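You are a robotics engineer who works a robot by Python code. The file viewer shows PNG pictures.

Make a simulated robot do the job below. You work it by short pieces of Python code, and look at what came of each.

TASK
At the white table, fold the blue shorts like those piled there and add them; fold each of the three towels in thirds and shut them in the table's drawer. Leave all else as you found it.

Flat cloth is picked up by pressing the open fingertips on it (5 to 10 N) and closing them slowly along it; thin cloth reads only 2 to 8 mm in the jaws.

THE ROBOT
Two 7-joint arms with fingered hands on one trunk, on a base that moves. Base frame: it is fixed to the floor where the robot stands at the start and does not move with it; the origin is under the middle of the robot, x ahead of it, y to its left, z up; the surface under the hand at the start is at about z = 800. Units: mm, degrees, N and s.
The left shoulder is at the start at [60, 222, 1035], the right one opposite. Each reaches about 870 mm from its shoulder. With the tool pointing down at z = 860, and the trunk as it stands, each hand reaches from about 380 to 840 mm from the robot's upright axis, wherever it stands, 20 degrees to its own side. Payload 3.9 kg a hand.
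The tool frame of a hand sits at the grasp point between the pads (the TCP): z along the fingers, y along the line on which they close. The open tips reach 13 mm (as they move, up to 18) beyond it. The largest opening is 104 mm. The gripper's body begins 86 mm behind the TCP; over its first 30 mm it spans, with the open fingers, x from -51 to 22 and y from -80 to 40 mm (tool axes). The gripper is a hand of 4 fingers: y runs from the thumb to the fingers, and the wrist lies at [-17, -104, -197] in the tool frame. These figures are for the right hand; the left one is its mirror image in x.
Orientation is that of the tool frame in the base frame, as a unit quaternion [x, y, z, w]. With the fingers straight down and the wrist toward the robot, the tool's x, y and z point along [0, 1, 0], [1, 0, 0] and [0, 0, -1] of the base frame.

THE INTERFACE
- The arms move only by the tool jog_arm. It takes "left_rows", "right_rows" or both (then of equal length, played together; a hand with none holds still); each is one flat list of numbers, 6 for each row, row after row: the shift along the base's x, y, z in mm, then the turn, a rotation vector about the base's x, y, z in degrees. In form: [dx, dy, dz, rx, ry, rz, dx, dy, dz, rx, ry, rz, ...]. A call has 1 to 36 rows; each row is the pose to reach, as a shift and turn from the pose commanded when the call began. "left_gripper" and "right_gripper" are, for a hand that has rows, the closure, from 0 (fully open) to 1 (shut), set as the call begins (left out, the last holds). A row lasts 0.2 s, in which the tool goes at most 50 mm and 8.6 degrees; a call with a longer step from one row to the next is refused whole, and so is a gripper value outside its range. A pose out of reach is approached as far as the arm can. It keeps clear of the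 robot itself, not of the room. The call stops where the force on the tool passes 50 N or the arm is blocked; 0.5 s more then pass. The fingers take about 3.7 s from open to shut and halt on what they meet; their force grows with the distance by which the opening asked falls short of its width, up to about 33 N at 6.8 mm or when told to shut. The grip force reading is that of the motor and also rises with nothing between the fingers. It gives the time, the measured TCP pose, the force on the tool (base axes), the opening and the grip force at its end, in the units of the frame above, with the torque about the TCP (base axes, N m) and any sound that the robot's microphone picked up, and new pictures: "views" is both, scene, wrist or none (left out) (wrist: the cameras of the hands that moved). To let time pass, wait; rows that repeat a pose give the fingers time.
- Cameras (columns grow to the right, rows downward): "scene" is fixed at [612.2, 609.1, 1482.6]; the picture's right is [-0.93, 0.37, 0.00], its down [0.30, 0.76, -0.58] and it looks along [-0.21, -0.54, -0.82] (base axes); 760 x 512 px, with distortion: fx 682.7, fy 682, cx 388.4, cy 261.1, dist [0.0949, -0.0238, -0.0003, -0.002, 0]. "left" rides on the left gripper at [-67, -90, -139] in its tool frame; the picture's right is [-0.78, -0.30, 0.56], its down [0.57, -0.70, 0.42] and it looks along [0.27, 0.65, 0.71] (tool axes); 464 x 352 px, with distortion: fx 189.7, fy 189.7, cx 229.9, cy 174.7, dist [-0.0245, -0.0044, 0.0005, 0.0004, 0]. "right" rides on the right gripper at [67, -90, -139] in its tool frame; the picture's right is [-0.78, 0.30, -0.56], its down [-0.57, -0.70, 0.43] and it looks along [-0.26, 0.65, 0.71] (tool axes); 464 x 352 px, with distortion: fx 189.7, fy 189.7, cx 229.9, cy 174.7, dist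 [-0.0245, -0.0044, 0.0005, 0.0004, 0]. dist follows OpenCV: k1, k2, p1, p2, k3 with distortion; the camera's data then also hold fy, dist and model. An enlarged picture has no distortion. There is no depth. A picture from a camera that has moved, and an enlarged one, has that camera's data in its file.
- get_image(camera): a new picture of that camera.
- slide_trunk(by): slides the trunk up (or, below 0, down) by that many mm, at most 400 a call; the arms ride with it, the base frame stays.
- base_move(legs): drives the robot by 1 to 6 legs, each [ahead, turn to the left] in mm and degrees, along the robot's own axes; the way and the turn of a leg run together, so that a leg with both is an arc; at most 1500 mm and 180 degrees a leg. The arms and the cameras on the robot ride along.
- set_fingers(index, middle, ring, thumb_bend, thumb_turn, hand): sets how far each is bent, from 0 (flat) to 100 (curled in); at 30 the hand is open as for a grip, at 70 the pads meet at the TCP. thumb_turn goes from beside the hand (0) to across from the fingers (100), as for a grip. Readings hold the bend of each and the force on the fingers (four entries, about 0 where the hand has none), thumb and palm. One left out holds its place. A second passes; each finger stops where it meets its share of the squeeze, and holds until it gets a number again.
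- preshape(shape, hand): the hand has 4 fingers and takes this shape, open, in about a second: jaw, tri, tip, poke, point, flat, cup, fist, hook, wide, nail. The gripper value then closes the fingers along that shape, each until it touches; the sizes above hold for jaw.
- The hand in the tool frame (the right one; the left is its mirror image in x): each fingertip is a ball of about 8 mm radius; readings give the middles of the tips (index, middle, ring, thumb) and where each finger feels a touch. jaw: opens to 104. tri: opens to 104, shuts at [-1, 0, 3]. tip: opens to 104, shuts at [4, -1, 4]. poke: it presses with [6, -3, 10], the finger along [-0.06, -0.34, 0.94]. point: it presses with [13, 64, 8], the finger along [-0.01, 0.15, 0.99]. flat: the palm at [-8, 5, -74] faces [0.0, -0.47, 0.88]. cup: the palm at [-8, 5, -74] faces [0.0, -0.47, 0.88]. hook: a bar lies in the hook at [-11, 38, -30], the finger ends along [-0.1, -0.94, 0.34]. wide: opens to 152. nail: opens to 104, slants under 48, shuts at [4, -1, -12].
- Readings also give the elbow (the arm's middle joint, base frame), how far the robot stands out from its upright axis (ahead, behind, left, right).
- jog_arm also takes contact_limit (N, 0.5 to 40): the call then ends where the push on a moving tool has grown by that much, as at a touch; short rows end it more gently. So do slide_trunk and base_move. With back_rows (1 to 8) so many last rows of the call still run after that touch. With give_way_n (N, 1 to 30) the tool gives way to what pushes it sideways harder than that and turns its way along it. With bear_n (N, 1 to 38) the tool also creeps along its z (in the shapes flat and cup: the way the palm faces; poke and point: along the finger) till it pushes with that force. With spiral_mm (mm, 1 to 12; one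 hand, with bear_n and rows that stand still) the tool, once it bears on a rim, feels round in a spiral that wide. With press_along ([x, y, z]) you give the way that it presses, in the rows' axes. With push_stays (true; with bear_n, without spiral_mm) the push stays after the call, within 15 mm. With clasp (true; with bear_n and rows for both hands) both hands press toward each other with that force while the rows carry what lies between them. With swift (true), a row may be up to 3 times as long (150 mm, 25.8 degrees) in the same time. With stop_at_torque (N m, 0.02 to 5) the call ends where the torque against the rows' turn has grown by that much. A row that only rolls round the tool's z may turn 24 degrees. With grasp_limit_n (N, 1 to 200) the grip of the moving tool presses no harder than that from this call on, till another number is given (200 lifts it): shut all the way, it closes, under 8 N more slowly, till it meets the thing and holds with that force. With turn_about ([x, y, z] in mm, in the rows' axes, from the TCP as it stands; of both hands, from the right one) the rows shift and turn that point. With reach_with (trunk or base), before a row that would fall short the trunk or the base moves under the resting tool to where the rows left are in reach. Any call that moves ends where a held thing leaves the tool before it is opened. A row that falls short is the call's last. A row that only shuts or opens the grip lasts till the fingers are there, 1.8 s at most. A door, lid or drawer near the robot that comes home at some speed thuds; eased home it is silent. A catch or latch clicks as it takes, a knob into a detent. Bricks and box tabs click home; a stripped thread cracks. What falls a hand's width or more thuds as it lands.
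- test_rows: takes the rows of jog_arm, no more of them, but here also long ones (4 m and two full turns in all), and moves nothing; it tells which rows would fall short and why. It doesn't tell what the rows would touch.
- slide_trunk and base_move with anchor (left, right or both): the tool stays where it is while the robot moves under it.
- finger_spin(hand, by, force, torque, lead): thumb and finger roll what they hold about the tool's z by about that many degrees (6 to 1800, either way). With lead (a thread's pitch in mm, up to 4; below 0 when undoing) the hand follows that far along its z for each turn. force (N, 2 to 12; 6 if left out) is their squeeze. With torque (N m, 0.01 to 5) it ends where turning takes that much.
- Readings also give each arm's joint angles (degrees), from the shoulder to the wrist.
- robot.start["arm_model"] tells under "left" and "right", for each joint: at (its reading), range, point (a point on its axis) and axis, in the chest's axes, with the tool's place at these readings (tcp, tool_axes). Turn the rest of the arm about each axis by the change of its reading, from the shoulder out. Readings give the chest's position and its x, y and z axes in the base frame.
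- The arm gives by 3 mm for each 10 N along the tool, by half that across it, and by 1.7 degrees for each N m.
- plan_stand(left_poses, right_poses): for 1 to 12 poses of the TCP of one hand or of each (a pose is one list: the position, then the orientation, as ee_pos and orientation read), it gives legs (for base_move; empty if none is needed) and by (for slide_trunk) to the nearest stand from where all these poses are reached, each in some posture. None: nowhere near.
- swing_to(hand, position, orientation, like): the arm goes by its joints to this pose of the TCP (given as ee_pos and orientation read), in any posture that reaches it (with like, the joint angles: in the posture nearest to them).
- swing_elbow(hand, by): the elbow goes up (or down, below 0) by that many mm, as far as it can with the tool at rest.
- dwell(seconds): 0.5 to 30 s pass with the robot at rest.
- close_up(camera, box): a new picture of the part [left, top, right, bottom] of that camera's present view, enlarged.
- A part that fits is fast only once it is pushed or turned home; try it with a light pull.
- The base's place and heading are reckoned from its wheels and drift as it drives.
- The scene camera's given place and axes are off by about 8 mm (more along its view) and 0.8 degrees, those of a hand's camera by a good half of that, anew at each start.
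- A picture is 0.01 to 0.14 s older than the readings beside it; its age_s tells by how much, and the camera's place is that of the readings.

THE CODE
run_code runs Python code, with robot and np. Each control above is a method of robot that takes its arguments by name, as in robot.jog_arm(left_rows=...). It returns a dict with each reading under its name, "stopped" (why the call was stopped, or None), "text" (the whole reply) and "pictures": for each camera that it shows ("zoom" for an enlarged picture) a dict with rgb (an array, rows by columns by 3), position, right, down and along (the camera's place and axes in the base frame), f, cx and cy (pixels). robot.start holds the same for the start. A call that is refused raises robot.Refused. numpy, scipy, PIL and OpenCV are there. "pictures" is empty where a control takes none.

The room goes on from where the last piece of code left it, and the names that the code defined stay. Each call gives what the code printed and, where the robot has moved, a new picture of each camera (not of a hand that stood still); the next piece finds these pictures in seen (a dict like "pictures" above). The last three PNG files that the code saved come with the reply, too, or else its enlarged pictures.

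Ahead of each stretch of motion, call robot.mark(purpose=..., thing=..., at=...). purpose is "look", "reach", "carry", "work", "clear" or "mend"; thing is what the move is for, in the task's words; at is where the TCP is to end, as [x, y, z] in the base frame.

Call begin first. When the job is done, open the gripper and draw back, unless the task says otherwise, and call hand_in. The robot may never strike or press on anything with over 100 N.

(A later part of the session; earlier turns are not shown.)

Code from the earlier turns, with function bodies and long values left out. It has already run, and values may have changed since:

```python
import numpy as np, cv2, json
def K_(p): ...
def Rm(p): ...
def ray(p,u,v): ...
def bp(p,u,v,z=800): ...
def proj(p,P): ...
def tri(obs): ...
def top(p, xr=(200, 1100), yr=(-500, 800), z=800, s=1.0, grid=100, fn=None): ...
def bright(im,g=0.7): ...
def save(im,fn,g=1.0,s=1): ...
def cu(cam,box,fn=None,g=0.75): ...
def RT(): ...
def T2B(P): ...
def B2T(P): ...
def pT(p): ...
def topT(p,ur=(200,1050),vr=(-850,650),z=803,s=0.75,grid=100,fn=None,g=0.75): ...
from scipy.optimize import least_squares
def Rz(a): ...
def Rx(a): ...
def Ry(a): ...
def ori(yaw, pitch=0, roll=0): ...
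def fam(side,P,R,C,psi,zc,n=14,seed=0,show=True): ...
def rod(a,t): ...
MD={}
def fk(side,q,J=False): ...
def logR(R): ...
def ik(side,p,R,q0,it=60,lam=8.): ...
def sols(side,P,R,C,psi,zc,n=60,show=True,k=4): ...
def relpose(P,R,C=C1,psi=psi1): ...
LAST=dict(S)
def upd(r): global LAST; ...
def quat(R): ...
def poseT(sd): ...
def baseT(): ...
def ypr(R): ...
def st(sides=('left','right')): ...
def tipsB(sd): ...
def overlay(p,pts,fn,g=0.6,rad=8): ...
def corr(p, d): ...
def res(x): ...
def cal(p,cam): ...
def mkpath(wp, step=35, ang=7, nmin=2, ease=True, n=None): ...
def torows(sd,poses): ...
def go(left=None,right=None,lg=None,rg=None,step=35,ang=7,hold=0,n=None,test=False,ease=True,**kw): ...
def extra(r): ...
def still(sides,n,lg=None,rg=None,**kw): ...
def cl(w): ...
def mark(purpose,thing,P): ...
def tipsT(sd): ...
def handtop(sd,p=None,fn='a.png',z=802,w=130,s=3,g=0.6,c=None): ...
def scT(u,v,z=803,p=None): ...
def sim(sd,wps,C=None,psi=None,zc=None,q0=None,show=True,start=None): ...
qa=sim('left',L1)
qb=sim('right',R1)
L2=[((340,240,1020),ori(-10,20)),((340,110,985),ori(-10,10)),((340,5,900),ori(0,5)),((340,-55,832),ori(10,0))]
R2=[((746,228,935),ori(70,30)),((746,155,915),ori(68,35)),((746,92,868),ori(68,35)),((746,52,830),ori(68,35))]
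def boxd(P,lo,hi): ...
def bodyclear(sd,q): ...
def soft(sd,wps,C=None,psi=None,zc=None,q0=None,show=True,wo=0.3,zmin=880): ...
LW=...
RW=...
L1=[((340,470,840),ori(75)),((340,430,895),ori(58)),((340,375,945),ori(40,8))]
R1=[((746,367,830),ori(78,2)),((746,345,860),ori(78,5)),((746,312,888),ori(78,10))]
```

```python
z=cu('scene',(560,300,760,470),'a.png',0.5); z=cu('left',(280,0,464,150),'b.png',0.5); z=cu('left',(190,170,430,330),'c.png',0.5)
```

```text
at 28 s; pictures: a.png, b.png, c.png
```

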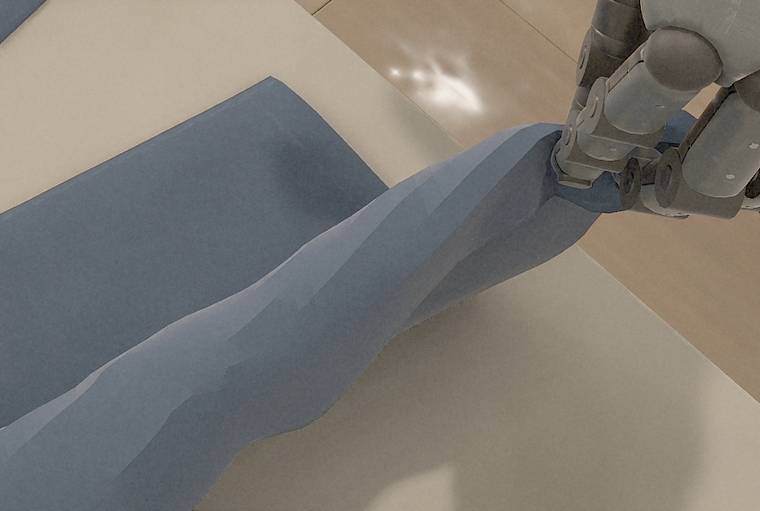

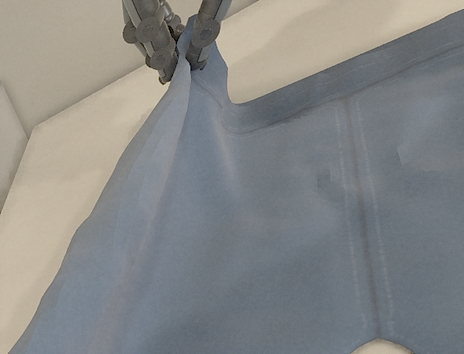

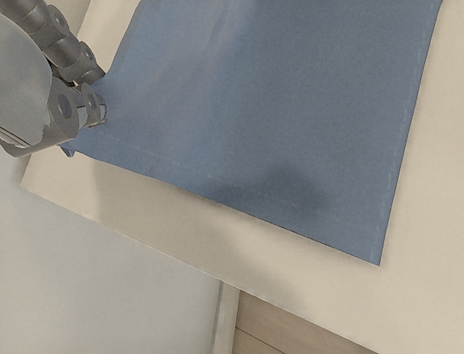

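```python
r=upd(robot.slide_trunk(by=150,anchor='both')); extra(r); st()
L1=[((342,310,990),ori(36,3)),((342,235,1028),ori(30,0))]
R1=[((744,275,915),ori(78,12)),((744,226,935),ori(78,16))]
t=go(L1,R1,test=True)
if 'every row' in t['text']:
    go(L1,R1,step=22,ang=4,views='both'); st()
```

```text
t 30.5 stopped None base [ 55. -13.] 47.4 chest z 1298.8
  left [340.1 376.  939.8] ypr [40.  8.  0.] F [ 0.8 -0.1 -0.7] w 0.0 gf 33.1 ff [0.0, 0.1, 0.0, 0.0, 0.1, 0.1] elb [-108.  374. 1078.] q [ 17.  40. -59. 124.  -6. -74.  66.]
  right [746.5 312.5 881.5] ypr [78. 10.  0.] F [-1.2  0.  -0.3] w 0.0 gf 33.0 ff [0.1, 0.1, 0.1, 0.0, 0.0, 0.1] elb [ 514.  -89. 1134.] q [ 34.  42. -34.  68.  71. -38. -24.]
7 rows: every row is in reach
left fingertips at the last pose, as now bent (base frame): [[268.0, 318.0, 1025.0], [255.0, 329.0, 1025.0], [241.0, 341.0, 1028.0], [253.0, 312.0, 1027.0]]
right fingertips at the last pose, as now bent (base frame): [[644.0, 426.0, 932.0], [662.0, 428.0, 931.0], [680.0, 427.0, 936.0], [653.0, 410.0, 929.0]]
  > left joints allow a turn about the tool's z of: [270.0, -20.0]
  > right joints allow a turn about the tool's z of: [200.0, -90.0]
t 32.7 stopped None base [ 55. -13.] 47.4 chest z 1299.4
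  left [ 341.4  235.1 1028.2] ypr [30. -0.  0.] F [ 1.6 -0.1 -1.3] w 0.0 gf 33.3 ff [0.1, 0.0, 0.0, 0.0, 0.1, 0.0] elb [ -19.  358. 1062.] q [  27.   25.  -66.  136.    2. -102.   62.]
  right [744.4 225.4 935.2] ypr [78. 16.  0.] F [-1.7 -0.  -0.3] w 0.0 gf 33.2 ff [0.1, 0.0, 0.0, 0.0, 0.0, 0.0] elb [ 506. -197. 1150.] q [ 17.  57. -22.  90.  78. -36. -24.]
at 33 s; pictures: scene, right, left
```

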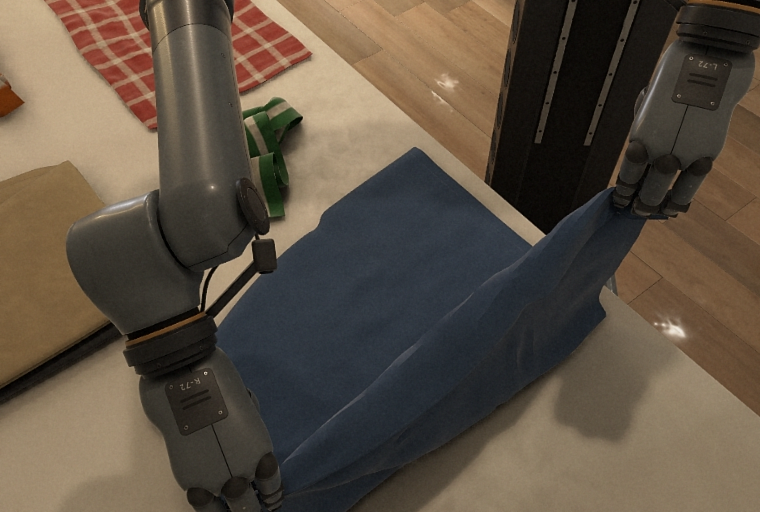

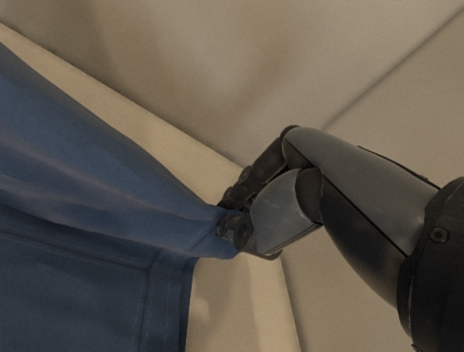

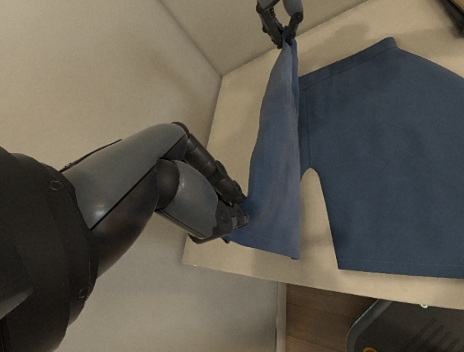

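```python
r=upd(robot.base_move(legs=[[-50,-19]],anchor='both')); extra(r); st()
L2=[((343,120,995),ori(25,0)),((343,30,920),ori(25,0)),((342,-25,868),ori(25,0))]
R2=[((742,160,922),ori(78,25)),((742,105,885),ori(78,32)),((742,72,855),ori(78,35))]
t=go(L2,R2,test=True)
```

```text
t 37.1 stopped None base [ 17. -45.] 28.4 chest z 1298.7
  left [ 341.8  236.2 1028. ] ypr [30. -0.  0.] F [ 1.2  0.1 -1. ] w 0.0 gf 33.2 ff [0.0, 0.1, 0.0, 0.1, 0.1, 0.0] elb [ -19.  370. 1073.] q [  15.   39.  -49.  142.    3. -102.   64.]
  right [744.  227.  935.7] ypr [78. 16.  0.] F [-1.1 -0.2 -0.5] w 0.0 gf 32.8 ff [0.1, 0.0, 0.1, 0.0, 0.0, 0.0] elb [ 448. -128. 1169.] q [ 54.  23. -34.  46.  83. -44. -46.]
11 rows: every row is in reach
left fingertips at the last pose, as now bent (base frame): [[341.0, 67.0, 864.0], [329.0, 80.0, 864.0], [316.0, 93.0, 867.0], [325.0, 62.0, 866.0]]
right fingertips at the last pose, as now bent (base frame): [[685.0, 278.0, 853.0], [703.0, 280.0, 852.0], [721.0, 278.0, 855.0], [693.0, 264.0, 845.0]]
at 37 s; pictures: scene
```

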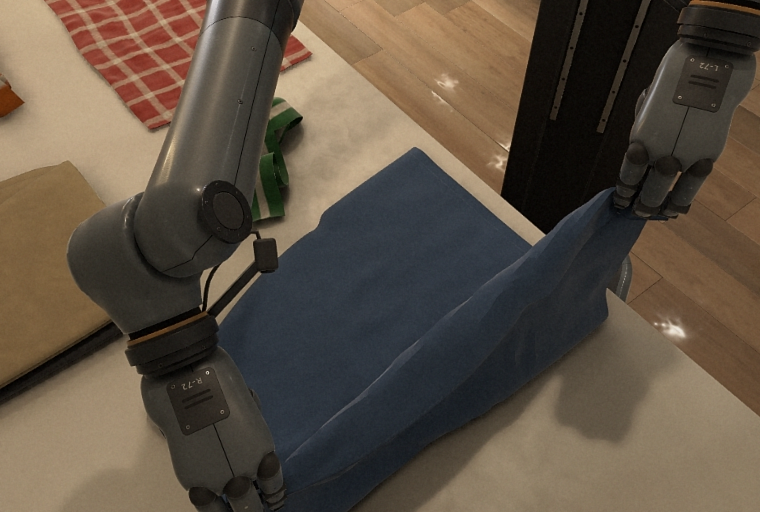

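```python
go(L2,R2,step=24,ang=4,views='both'); st()
def sctop(fn='a.png',ur=(230,930),vr=(-420,420),z=805,s=1.2,g=0.6,p=None,grid=50):
    return topT(cal(p or robot.get_image(camera='scene')['pictures']['scene'],'scene'),ur,vr,z,s,grid,fn,g)
sctop()
```

```text
> left joints allow a turn about the tool's z of: [110.0, -30.0]
  > right joints allow a turn about the tool's z of: [30.0, -10.0]
t 41.6 stopped None base [ 17. -45.] 28.4 chest z 1298.4
  left [342.  -25.4 868.2] ypr [25.  0.  0.] F [ 2.8  1.2 -0.8] w 0.0 gf 33.0 ff [0.0, 0.1, 0.0, 0.1, 0.0, 0.0] elb [  54.  233. 1022.] q [ 18.   8. -88. 104. -20. -96.  88.]
  right [740.6  71.4 854.5] ypr [78. 35.  0.] F [-2.5 -0.6 -0.2] w 0.0 gf 32.9 ff [0.1, 0.0, 0.0, 0.0, 0.0, 0.0] elb [ 410. -217. 1105.] q [ 33.  28.  -7.  45. 107. -55. -91.]
at 42 s; pictures: scene, right, left, a.png
```

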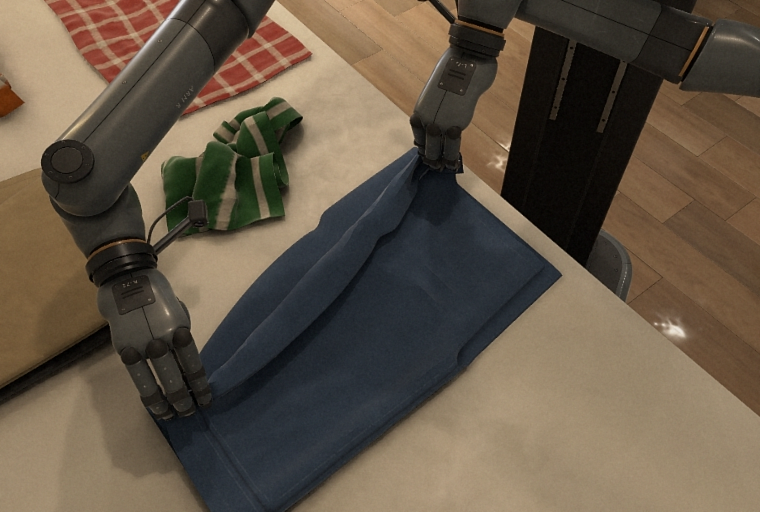

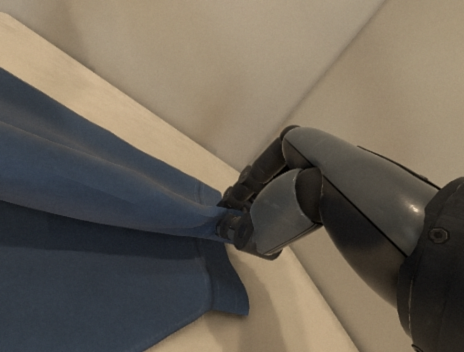

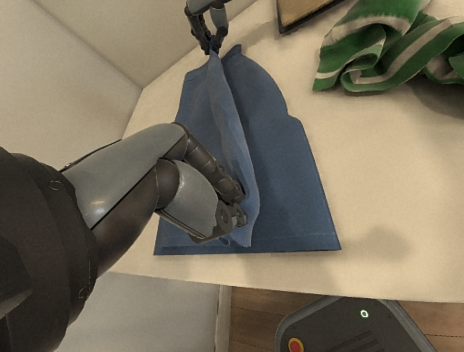

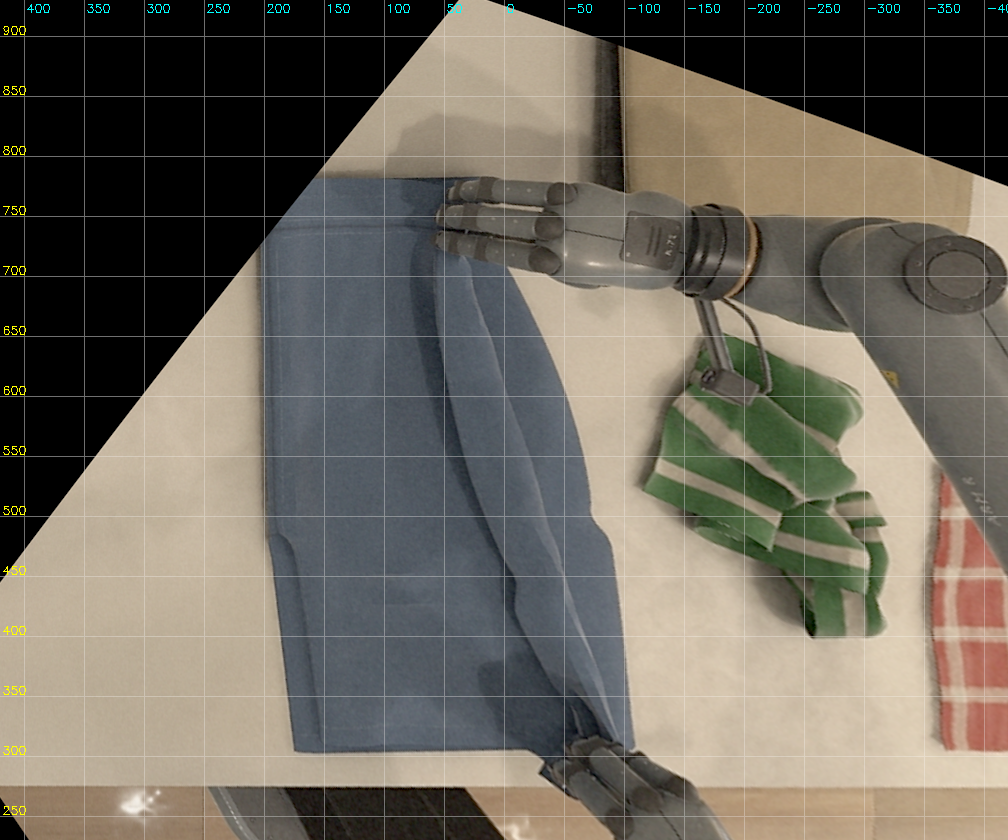

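```python
L3=[((349,-56,830),ori(32,0))]
R3=[((737,50,828),ori(80,35))]
go(L3,R3,step=12,ang=3); st()
r=still(('left','right'),5,lg=cl(36),rg=cl(36),views='both'); st()
sctop()
```

```text
> left joints allow a turn about the tool's z of: [120.0, -10.0]
  > right joints allow a turn about the tool's z of: [40.0, 0.0]
t 43.7 stopped None base [ 17. -45.] 28.4 chest z 1299.6
  left [348.7 -56.  830.4] ypr [32. -0. -0.] F [0.7 0.8 0. ] w 0.0 gf 32.8 ff [0.0, 0.0, 0.1, 0.0, 0.0, 0.0] elb [  62.  192. 1022.] q [ 16.  -1. -90.  90. -21. -95.  97.]
  right [738.   51.2 828.7] ypr [80. 35. -0.] F [0.  0.  0.1] w 0.0 gf 33.4 ff [0.0, 0.0, 0.0, 0.1, 0.0, 0.0] elb [ 436. -186. 1136.] q [  42.   27.   -4.   22.  110.  -62. -106.]
  > left joints allow a turn about the tool's z of: [120.0, -10.0]
  > right joints allow a turn about the tool's z of: [40.0, 0.0]
t 45.6 stopped None base [ 17. -45.] 28.4 chest z 1299.5
  left [348.4 -56.  830.5] ypr [32. -0. -0.] F [-0.2 -0.1 -0.1] w 36.5 gf 0.1 ff [0.1, 0.0, 0.0, 0.0, 0.0, 0.1] elb [  62.  192. 1022.] q [ 16.  -1. -90.  90. -21. -95.  97.]
  right [738.   51.1 828.9] ypr [80. 35. -0.] F [ 0.4 -0.   0. ] w 37.8 gf 0.1 ff [0.1, 0.1, 0.0, 0.0, 0.0, 0.1] elb [ 435. -187. 1135.] q [  42.   27.   -4.   22.  110.  -62. -106.]
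at 46 s; pictures: scene, right, left, a.png
```

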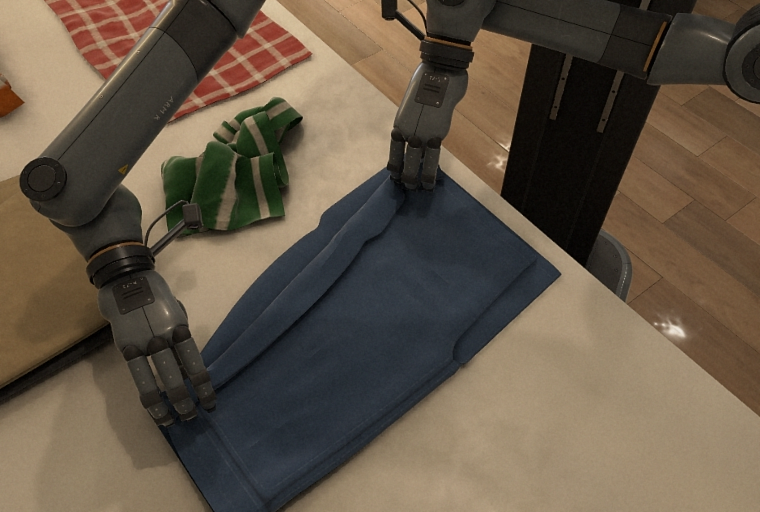

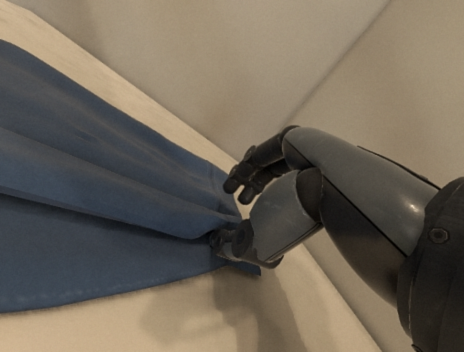

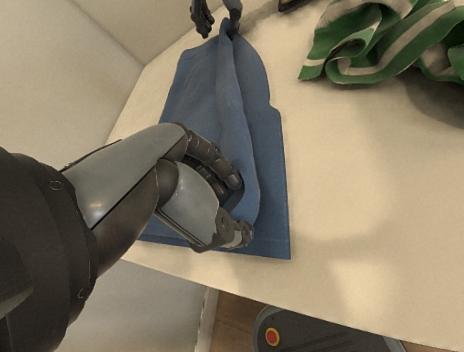

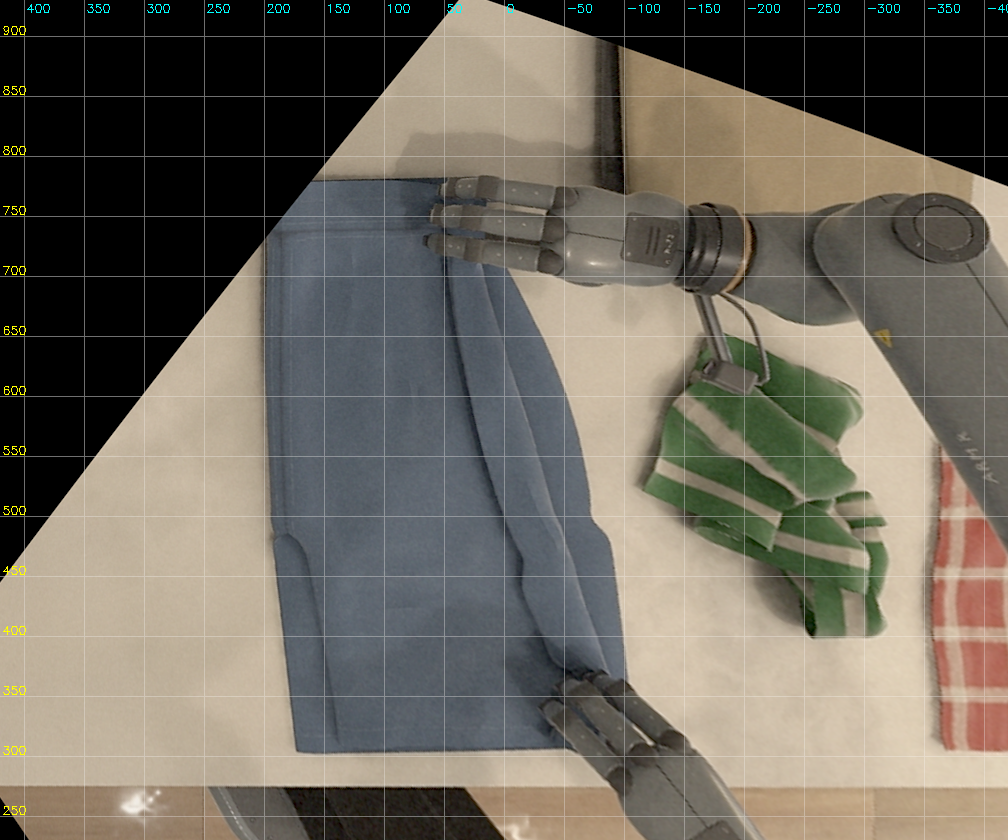

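```python
z=cu('scene',(300,130,480,290),'a.png',0.5); z=cu('right',(120,140,300,310),'b.png',0.5); z=cu('left',(170,110,320,280),'c.png',0.5)
print(tipsT('left'),tipsT('right'))
```

```text
[[374.5 -50.6 826.6]
 [364.6 -33.5 826.1]
 [353.1 -14.8 830.3]
 [325.6 -70.9 828.1]] [[732.9  76.  840.4]
 [752.4  71.7 841.3]
 [773.5  66.1 844.2]
 [734.3  30.7 811.2]]
at 46 s; pictures: a.png, b.png, c.png
```

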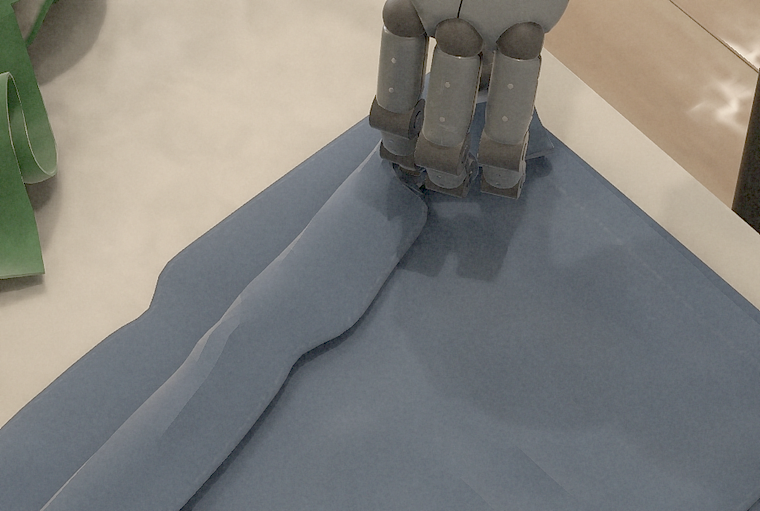

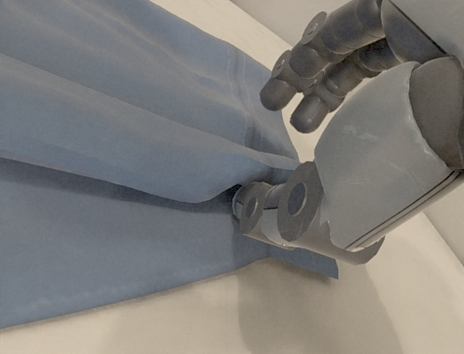

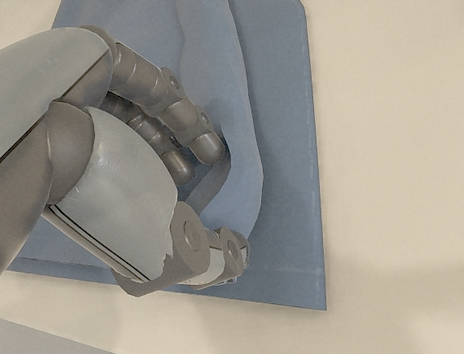

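```python
mark('clear','blue shorts',(375,-150,860))
L4=[((352,-85,826),ori(36)),((360,-135,826),ori(36)),((365,-155,862),ori(30))]
R4=[((735,25,830),ori(80,28)),((728,-15,845),ori(76,24)),((715,-30,895),ori(70,24))]
t=go(L4,R4,test=True)
if 'every row' in t['text']:
    go(L4,R4,step=16,ang=3,views='both'); st()
    sctop()
```

```text
6 rows: left hand would fall short: row 3, 4, 5, 6 (row 3: the arm would meet the robot's body; short by 21.0 mm and 0.0 degrees; the last pose is in reach with the trunk moved by -600.0 mm; with reach_with the robot looks for a place from which the rows are in reach)
left fingertips at the last pose, as now bent (base frame): [[418.0, -35.0, 858.0], [404.0, -21.0, 858.0], [389.0, -6.0, 862.0], [375.0, -67.0, 859.0]]
right fingertips at the last pose, as now bent (base frame): [[688.0, 196.0, 902.0], [708.0, 194.0, 903.0], [729.0, 192.0, 906.0], [694.0, 146.0, 882.0]]
at 46 s; pictures: scene
```

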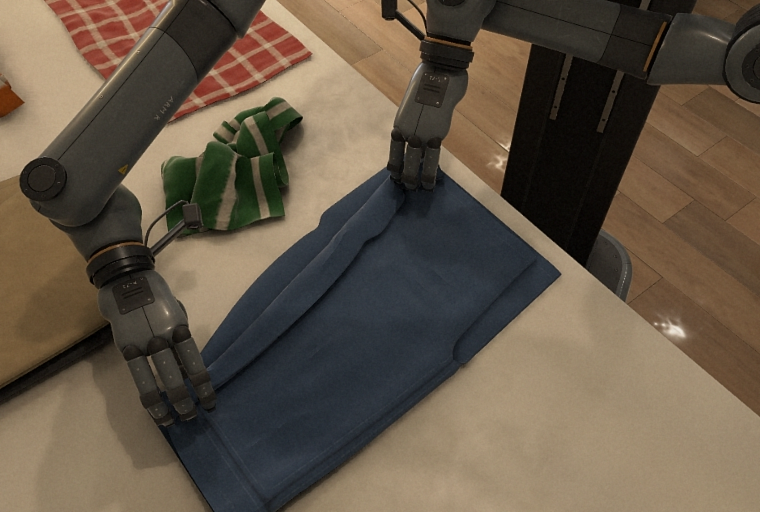

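```python
L4=[((354,-85,828),ori(28,0,-5)),((368,-135,831),ori(14,0,-14)),((385,-150,865),ori(0,0,-18))]
t=go(L4,R4,test=True,step=16,ang=3)
if 'every row' in t['text']:
    go(L4,R4,step=16,ang=3,views='both'); st()
    sctop()
```

```text
15 rows: every row is in reach
left fingertips at the last pose, as now bent (base frame): [[438.0, -39.0, 864.0], [434.0, -21.0, 858.0], [428.0, 0.0, 855.0], [386.0, -45.0, 862.0]]
right fingertips at the last pose, as now bent (base frame): [[688.0, 196.0, 902.0], [708.0, 194.0, 903.0], [729.0, 192.0, 906.0], [694.0, 146.0, 882.0]]
  > left joints allow a turn about the tool's z of: [120.0, -10.0]
  > right joints allow a turn about the tool's z of: [70.0, -140.0]
t 49.2 stopped None base [ 17. -45.] 28.4 chest z 1298.7
  left [ 385.5 -150.3  864.9] ypr [  0.   0. -18.] F [ 0.2  0.  -0.3] w 36.5 gf 0.2 ff [0.1, 0.0, 0.0, 0.0, 0.0, 0.0] elb [ 100.  224. 1037.] q [ 26.   2. -90.  95.  -8. -64.  84.]
  right [715.1 -30.4 894.7] ypr [70. 24.  0.] F [-0.2  0.1 -0.2] w 37.8 gf 0.2 ff [0.1, 0.1, 0.1, 0.0, 0.0, 0.0] elb [ 357. -343. 1106.] q [ 12.  46. -11.  84.  94. -43. -56.]
at 49 s; pictures: scene, right, left, a.png
```

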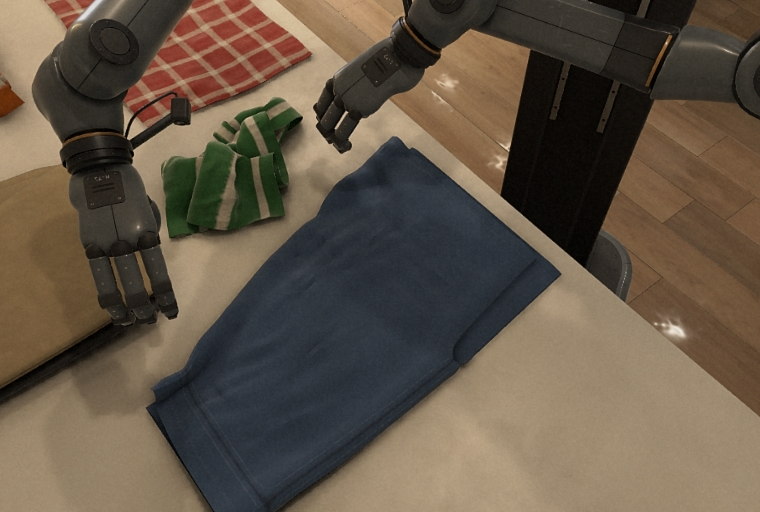

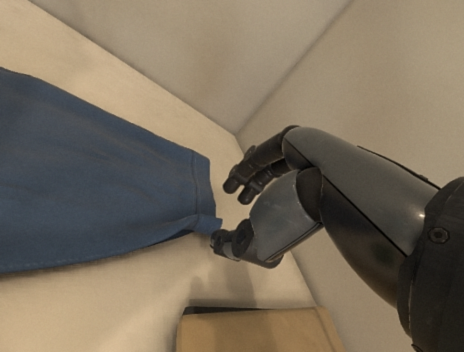

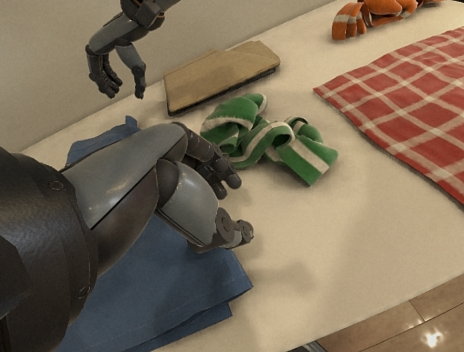

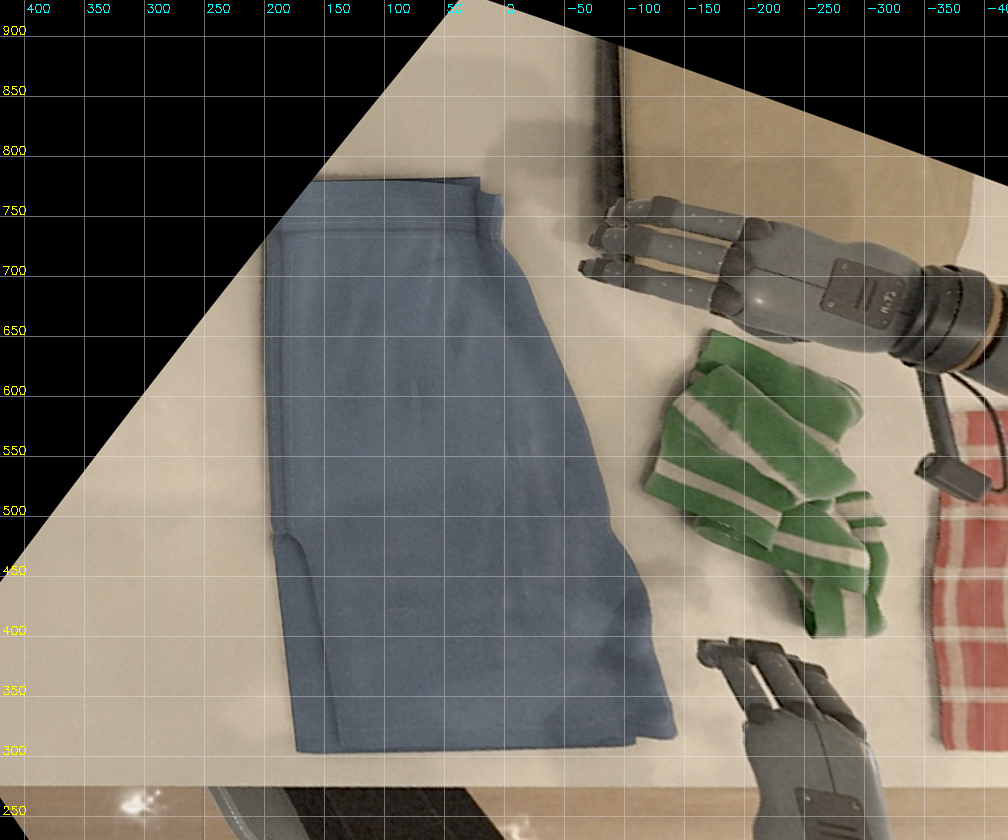

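```python
P4=dict(seen)
LW=[((527,170,815),ori(-6)),((527,170,950),ori(-6,10)),((600,120,1075),ori(-6,25)),((780,-30,1085),ori(-6,30)),((945,-115,1065),ori(-6,35)),((850,-115,940),ori(-6,35)),((738,-115,850),ori(-6,35))]
RW=[(np.array(p)+[0,-208,0],ori(6,ypr(R)[1])) for p,R in LW]
for C,psi,zc in [((140,-40),-12,1280),((150,-30),-5,1280)]:
    print(C,psi,zc); soft('left',LW,C,psi,zc,q0=[20,35,-50,120,5,-80,50]); soft('right',RW,C,psi,zc,q0=[30,30,-60,110,10,-80,50])
```

```text
(140, -40) -12 1280
left [527 170 815] [-6. -1.  1.] [-37.  48. -25. 128. -10. -48.  56.] err 0 clr 162 elb [ 156.  385. 1115.]
left [527 170 950] [-10.  24.  -7.] [-54. 114. -18. 136. -61. -56. 155.] err 1 clr 114 elb [ 333.  428. 1366.]
left [ 600  120 1075] [-18.  37. -15.] [-55.  68.  17. 136. -76.  -4. 148.] err 0 clr 136 elb [ 166.  441. 1236.]
left [ 780  -30 1085] [-6. 32. -2.] [ 23.  39. -39. 118. -14. -70.  66.] err 0 clr 179 elb [ 423.  291. 1077.]
left [ 945 -115 1065] [-6. 35. -0.] [ 49.  23. -45.  69. -15. -50.  72.] err 0 clr 178 elb [ 508.  167. 1121.]
left [ 850 -115  940] [-6. 34.  0.] [ 32.  23. -52.  76. -34. -52.  87.] err 0 clr 156 elb [ 448.  197. 1060.]
left [ 738 -115  850] [-6. 35.  0.] [ 20.  23. -60.  81. -49. -58. 100.] err 0 clr 139 elb [ 389.  220. 1026.]
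right [527 -38 815] [ 6. -1.  0.] [ 17.  20. -76. 105. -12. -73.  68.] err 0 clr 89 elb [ 246. -361. 1015.]
right [527 -38 950] [ 6. 10.  0.] [ 19.  22. -74. 124. -19. -86.  65.] err 0 clr 46 elb [ 254. -369. 1020.]
right [ 600  -88 1075] [ 6. 25. -0.] [ 27.  27. -62. 132. -16. -83.  59.] err 0 clr 82 elb [ 290. -398. 1047.]
right [ 780 -238 1085] [ 5. 30. -0.] [ 35.  39. -43. 108.   5. -52.  52.] err 0 clr 205 elb [ 314. -456. 1106.]
right [ 945 -323 1065] [ 5. 35. -0.] [ 54.  29. -46.  59.  17. -21.  42.] err 0 clr 204 elb [ 403. -402. 1155.]
right [ 850 -323  940] [ 6. 34.  0.] [ 30.  26. -36.  72.  -1. -17.  42.] err 0 clr 171 elb [ 312. -404. 1063.]
right [ 738 -323  850] [ 6. 35.  0.] [  6.  21. -27.  82. -14.  -9.  37.] err 0 clr 158 elb [ 202. -373. 1010.]
(150, -30) -5 1280
left [527 170 815] [-6. -1.  0.] [-25.  53. -36. 127. -10. -51.  60.] err 0 clr 146 elb [ 169.  408. 1104.]
left [527 170 950] [-12.  20. -10.] [-49.  82. -12. 136. -52. -23. 120.] err 0 clr 105 elb [ 171.  470. 1262.]
left [ 600  120 1075] [-17.  39. -15.] [-38.  79.  -1. 136. -63. -14. 136.] err 0 clr 123 elb [ 191.  471. 1240.]
left [ 780  -30 1085] [-6. 32. -1.] [ 33.  34. -48. 113. -13. -71.  68.] err 0 clr 172 elb [ 430.  296. 1084.]
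left [ 945 -115 1065] [-6. 35. -0.] [ 57.  15. -53.  61. -14. -48.  76.] err 0 clr 166 elb [ 506.  167. 1141.]
left [ 850 -115  940] [-6. 34.  0.] [ 40.  16. -61.  70. -32. -52.  90.] err 0 clr 140 elb [ 452.  199. 1074.]
left [ 738 -115  850] [-6. 35.  0.] [ 28.  18. -70.  75. -46. -59. 102.] err 0 clr 128 elb [ 396.  222. 1035.]
right [527 -38 815] [ 6. -1. -0.] [ 12.  28. -73. 112. -15. -74.  71.] err 0 clr 89 elb [ 265. -371. 1019.]
right [527 -38 950] [ 6. 10.  0.] [ 18.  31. -75. 131. -20. -89.  71.] err 0 clr 40 elb [ 292. -388. 1035.]
right [ 600  -88 1075] [ 3. 24. -3.] [  9.  17. -54. 135. -31. -88.  44.] err 0 clr 40 elb [ 262. -321. 1003.]
right [ 780 -238 1085] [ 5. 30. -0.] [ 18.  31. -24. 116.   4. -57.  35.] err 0 clr 175 elb [ 309. -398. 1047.]
right [ 945 -323 1065] [ 5. 35. -0.] [ 40.  30. -24.  73.  18. -30.  25.] err 0 clr 197 elb [ 406. -386. 1108.]
right [ 850 -323  940] [ 6. 35.  0.] [ 17.  26. -20.  84.   8. -21.  24.] err 0 clr 172 elb [ 308. -380. 1037.]
right [ 738 -323  850] [ 6. 35.  0.] [ -4.  21. -17.  92.  -0. -11.  20.] err 0 clr 165 elb [ 200. -354. 1006.]
at 49 s; pictures: none, as the robot has not moved
```

```python
C3,psi3=np.array([112,-29.,0]),-9
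LW=[((527,170,880),ori(-6)),((527,170,815),ori(-6)),((570,190,890),ori(-6,8)),((680,190,1000),ori(-6,22)),((770,130,1075),ori(-6,32)),((945,-115,1065),ori(-6,42)),((850,-115,940),ori(-6,40)),((738,-115,850),ori(-6,35))]
RW=[(np.array(p)+[0,-208,0],ori(6,ypr(R)[1])) for p,R in LW]
soft('left',LW,C3[:2],psi3,1290,q0=[20,35,-50,120,5,-80,50]); soft('right',RW,C3[:2],psi3,1290,q0=[30,30,-60,110,10,-80,50])
def fromstand(P,R,C,psi):
    C0,ps0=baseT(); Q=Rz(ps0-psi); return np.array([C0[0],C0[1],0])+Q@(np.array(P,float)-C),Q@R
eL=fromstand((535,175,885),ori(-6),C3,psi3); eR=fromstand((535,-45,885),ori(6),C3,psi3); print(eL[0],eR[0])
L5=[((370,0,895),ori(10,0,-8)),((320,220,895),ori(24)),eL]
R5=[((670,10,915),ori(62,15)),((560,110,905),ori(50,5)),eR]
sim('left',L5); sim('right',R5)
t=go(L5,R5,test=True)
```

```text
left [527 170 880] [-5. -0.  1.] [-28.  45. -23. 134.  -2. -60.  47.] err 0 clr 146 elb [ 137.  386. 1099.]
left [527 170 815] [-6. -0. -0.] [-28.  41. -27. 123.  -6. -50.  48.] err 0 clr 165 elb [ 133.  369. 1084.]
left [570 190 890] [-6.  8.  0.] [-28.  45. -19. 130.  -3. -49.  48.] err 0 clr 171 elb [ 138.  387. 1099.]
left [ 680  190 1000] [-6. 22.  0.] [-14.  47. -13. 128.   1. -49.  48.] err 0 clr 202 elb [ 211.  391. 1090.]
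left [ 770  130 1075] [-6. 32. -0.] [  7.  41. -19. 119.  -4. -53.  48.] err 0 clr 203 elb [ 307.  348. 1070.]
left [ 945 -115 1065] [-7. 41.  0.] [ 52.  10. -37.  49. -35. -36.  78.] err 0 clr 148 elb [ 465.  131. 1130.]
left [ 850 -115  940] [-6. 39.  0.] [ 34.  11. -45.  59. -51. -42.  93.] err 0 clr 119 elb [ 405.  164. 1064.]
left [ 738 -115  850] [-6. 35.  0.] [ 20.  12. -51.  68. -58. -48.  98.] err 0 clr 113 elb [ 340.  189. 1025.]
right [527 -38 880] [ 6. -0.  0.] [ 20.  24. -70. 113.  -6. -79.  65.] err 0 clr 90 elb [ 248. -361. 1035.]
right [527 -38 815] [ 6. -0. -0.] [ 18.  23. -73. 103. -11. -70.  69.] err 0 clr 103 elb [ 238. -356. 1030.]
right [570 -18 890] [6. 8. 0.] [ 23.  20. -70. 107. -13. -74.  68.] err 0 clr 96 elb [ 265. -345. 1037.]
right [ 680  -18 1000] [ 6. 22.  0.] [ 35.  18. -63. 102. -13. -70.  66.] err 0 clr 124 elb [ 326. -335. 1068.]
right [ 770  -78 1075] [ 6. 32. -0.] [ 42.  24. -54.  98. -10. -58.  65.] err 0 clr 167 elb [ 353. -362. 1103.]
right [ 945 -323 1065] [ 5. 41. -0.] [ 53.  26. -42.  47.  -2.  -7.  57.] err 0 clr 197 elb [ 392. -369. 1157.]
right [ 850 -323  940] [ 6. 39.  0.] [ 29.  23. -28.  61. -16.  -5.  50.] err 0 clr 160 elb [ 304. -369. 1067.]
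right [ 738 -323  850] [ 6. 35.  0.] [  9.  22. -24.  74. -22.  -4.  48.] err 0 clr 159 elb [ 205. -364. 1024.]
[229.4 374.4 885. ] [363.  199.6 885. ]
left [370.   0. 895.] [10. -0. -8.] [ 25.  21. -84. 116.  -8. -79.  80.] err 0 0 elb [  62.  307. 1048.] wr(rob) [ 246.  -54. -211.]
left [320. 220. 895.] [24. -0.  0.] [ 17.  54. -71. 132.  -5. -75.  81.] err 0 0 elb [ -49.  413. 1119.] wr(rob) [ 289.  113. -207.]
left [229.4 374.4 885. ] [31. -0.  0.] [  1.  86. -59. 134.  -6. -49.  95.] err 0 0 elb [-147.  446. 1256.] wr(rob) [ 281.  279. -217.]
right [670.  10. 915.] [62. 15.  0.] [  9.  51. -23. 102.  59. -37. -12.] err 0 0 elb [ 349. -362. 1114.] wr(rob) [ 483. -360. -221.]
right [560. 110. 905.] [50.  5.  0.] [  9.  30. -34. 110.  15. -60.  23.] err 0 0 elb [ 311. -287. 1049.] wr(rob) [ 445. -182. -207.]
right [363.  199.6 885. ] [43. -0.  0.] [  3.  10. -56. 109. -17. -76.  45.] err 0 0 elb [ 226. -215. 1011.] wr(rob) [ 324.    7. -217.]
19 rows: every row is in reach
left fingertips at the last pose, as now bent (base frame): [[139.0, 436.0, 881.0], [124.0, 449.0, 881.0], [109.0, 464.0, 885.0], [97.0, 404.0, 882.0]]
right fingertips at the last pose, as now bent (base frame): [[299.0, 320.0, 881.0], [316.0, 309.0, 882.0], [334.0, 299.0, 885.0], [279.0, 269.0, 883.0]]
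at 49 s; pictures: scene
```

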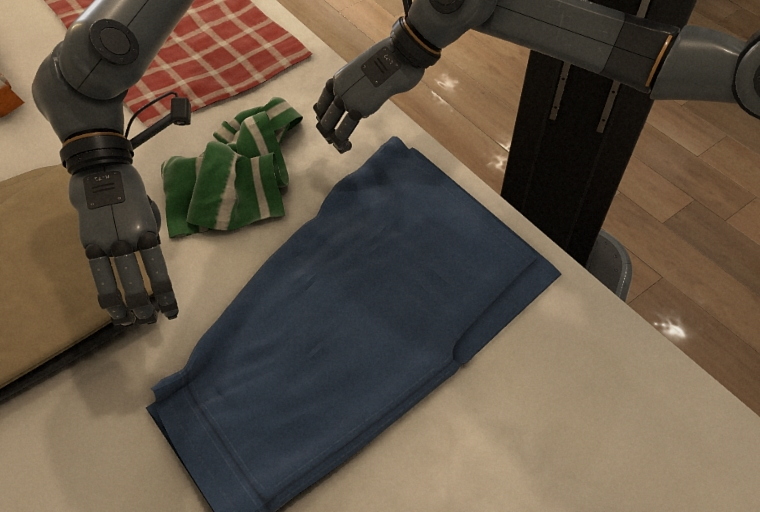

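```python
L5=[((440,-30,890),ori(0,0,-8)),((527,172,880),ori(-4))]
R5=[((640,-75,915),ori(45,14)),((530,-50,885),ori(8))]
qa=sim('left',L5); qb=sim('right',R5)
C0,ps0=baseT()
for f in np.linspace(0.2,1,5):
    C=C0+(C3[:2]-C0)*f; ps=ps0+(psi3-ps0)*f; o=np.array([*C,1299])
    for sd,q,(P,R) in (('left',qa,L5[-1]),('right',qb,R5[-1])):
        q[:],e,a,pts=ik(sd,Rz(-ps)@(np.array(P)-o),Rz(-ps)@R,q); print(sd,q.round(),round(e),(Rz(ps)@pts[3]+o).round())
t=go(L5,R5,test=True)
```

```text
left [440. -30. 890.] [ 0. -0. -8.] [ 35.  13. -81. 102.   4. -70.  71.] err 0 0 elb [ 120.  287. 1065.] wr(rob) [ 308. -100. -216.]
left [527. 172. 880.] [-4. -0.  0.] [ 44.  30. -72.  94.  23. -54.  51.] err 0 0 elb [ 125.  370. 1123.] wr(rob) [ 472.   18. -222.]
right [640. -75. 915.] [45. 14.  0.] [-11.  47. -11. 114.  37. -39.   8.] err 0 0 elb [ 265. -401. 1098.] wr(rob) [ 395. -382. -218.]
right [530. -50. 885.] [ 8. -0.  0.] [-16.  18. -21. 122. -14. -73.  45.] err 0 0 elb [ 171. -305. 1025.] wr(rob) [ 345. -228. -217.]
left [ 37.  41. -69. 105.  18. -56.  56.] 0 [ 143.  397. 1125.]
right [-12.  16. -28. 119. -16. -74.  44.] 0 [ 169. -301. 1019.]
left [ 29.  52. -66. 114.  14. -56.  63.] 0 [ 164.  420. 1136.]
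right [ -8.  14. -35. 117. -18. -74.  42.] 0 [ 167. -297. 1014.]
left [ 19.  62. -62. 122.   8. -56.  70.] 0 [ 188.  440. 1157.]
right [ -6.  12. -42. 115. -18. -74.  41.] 0 [ 163. -291. 1011.]
left [  8.  72. -58. 129.   2. -54.  79.] 0 [ 220.  454. 1190.]
right [ -3.  10. -48. 113. -19. -74.  39.] 0 [ 158. -284. 1010.]
left [ -5.  82. -53. 134.  -7. -52.  92.] 0 [ 262.  460. 1234.]
right [ -2.   7. -54. 110. -19. -74.  38.] 0 [ 152. -275. 1009.]
12 rows: every row is in reach
left fingertips at the last pose, as now bent (base frame): [[484.0, 309.0, 876.0], [480.0, 328.0, 876.0], [476.0, 349.0, 880.0], [431.0, 307.0, 877.0]]
right fingertips at the last pose, as now bent (base frame): [[543.0, 118.0, 881.0], [551.0, 100.0, 882.0], [560.0, 81.0, 885.0], [498.0, 88.0, 883.0]]
at 49 s; pictures: scene
```

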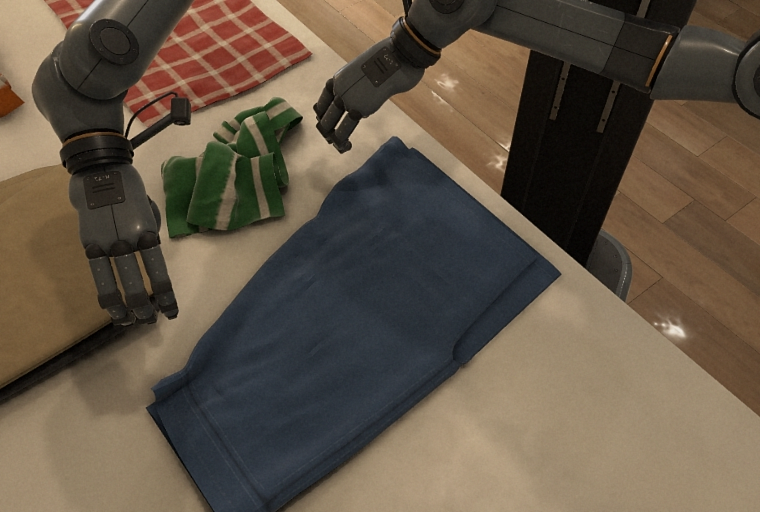

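```python
mark('reach','blue shorts',(527,168,820))
L5=[((440,-20,890),ori(0,0,-8)),((515,150,880),ori(-4)),((527,168,836),ori(-5))]
R5=[((640,-75,915),ori(45,14)),((545,-50,885),ori(12)),((527,-38,836),ori(5))]
t=go(L5,R5,test=True)
if 'every row' in t['text']:
    go(L5,R5,lg=cl(72),rg=cl(72),step=34,ang=6.5,views='both'); st()
    z=cu('scene',(240,120,560,420)); overlay(cal(z,'scene'),np.vstack([tipsB('left'),tipsB('right')]),'a.png',0.5)
    handtop('left',robot.get_image(camera='left')['pictures']['left'],fn='b.png',z=806); handtop('right',robot.get_image(camera='right')['pictures']['right'],fn='c.png',z=806)
```

```text
13 rows: every row is in reach
left fingertips at the last pose, as now bent (base frame): [[485.0, 304.0, 832.0], [481.0, 324.0, 832.0], [478.0, 345.0, 836.0], [432.0, 303.0, 833.0]]
right fingertips at the last pose, as now bent (base frame): [[538.0, 128.0, 832.0], [545.0, 109.0, 833.0], [553.0, 90.0, 836.0], [492.0, 100.0, 834.0]]
  > left joints allow a turn about the tool's z of: [40.0, -50.0]
  > right joints allow a turn about the tool's z of: [50.0, -270.0]
t 52.7 stopped None base [ 17. -45.] 28.4 chest z 1299.7
  left [526.7 169.2 835.8] ypr [-5. -0.  0.] F [-0.1 -0.2 -0.2] w 70.4 gf 0.1 ff [0.0, 0.0, 0.0, 0.1, 0.0, 0.0] elb [ 126.  357. 1110.] q [ 42.  27. -75.  87.  20. -48.  50.]
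  right [527.  -37.6 836. ] ypr [ 5.  0. -0.] F [-0.4 -0.3  0. ] w 69.8 gf 0.0 ff [0.0, 0.0, 0.0, 0.0, 0.0, 0.0] elb [ 161. -289. 1022.] q [-17.  15. -23. 113. -21. -66.  51.]
at 53 s; pictures: scene, right, left, a.png, b.png, c.png
```

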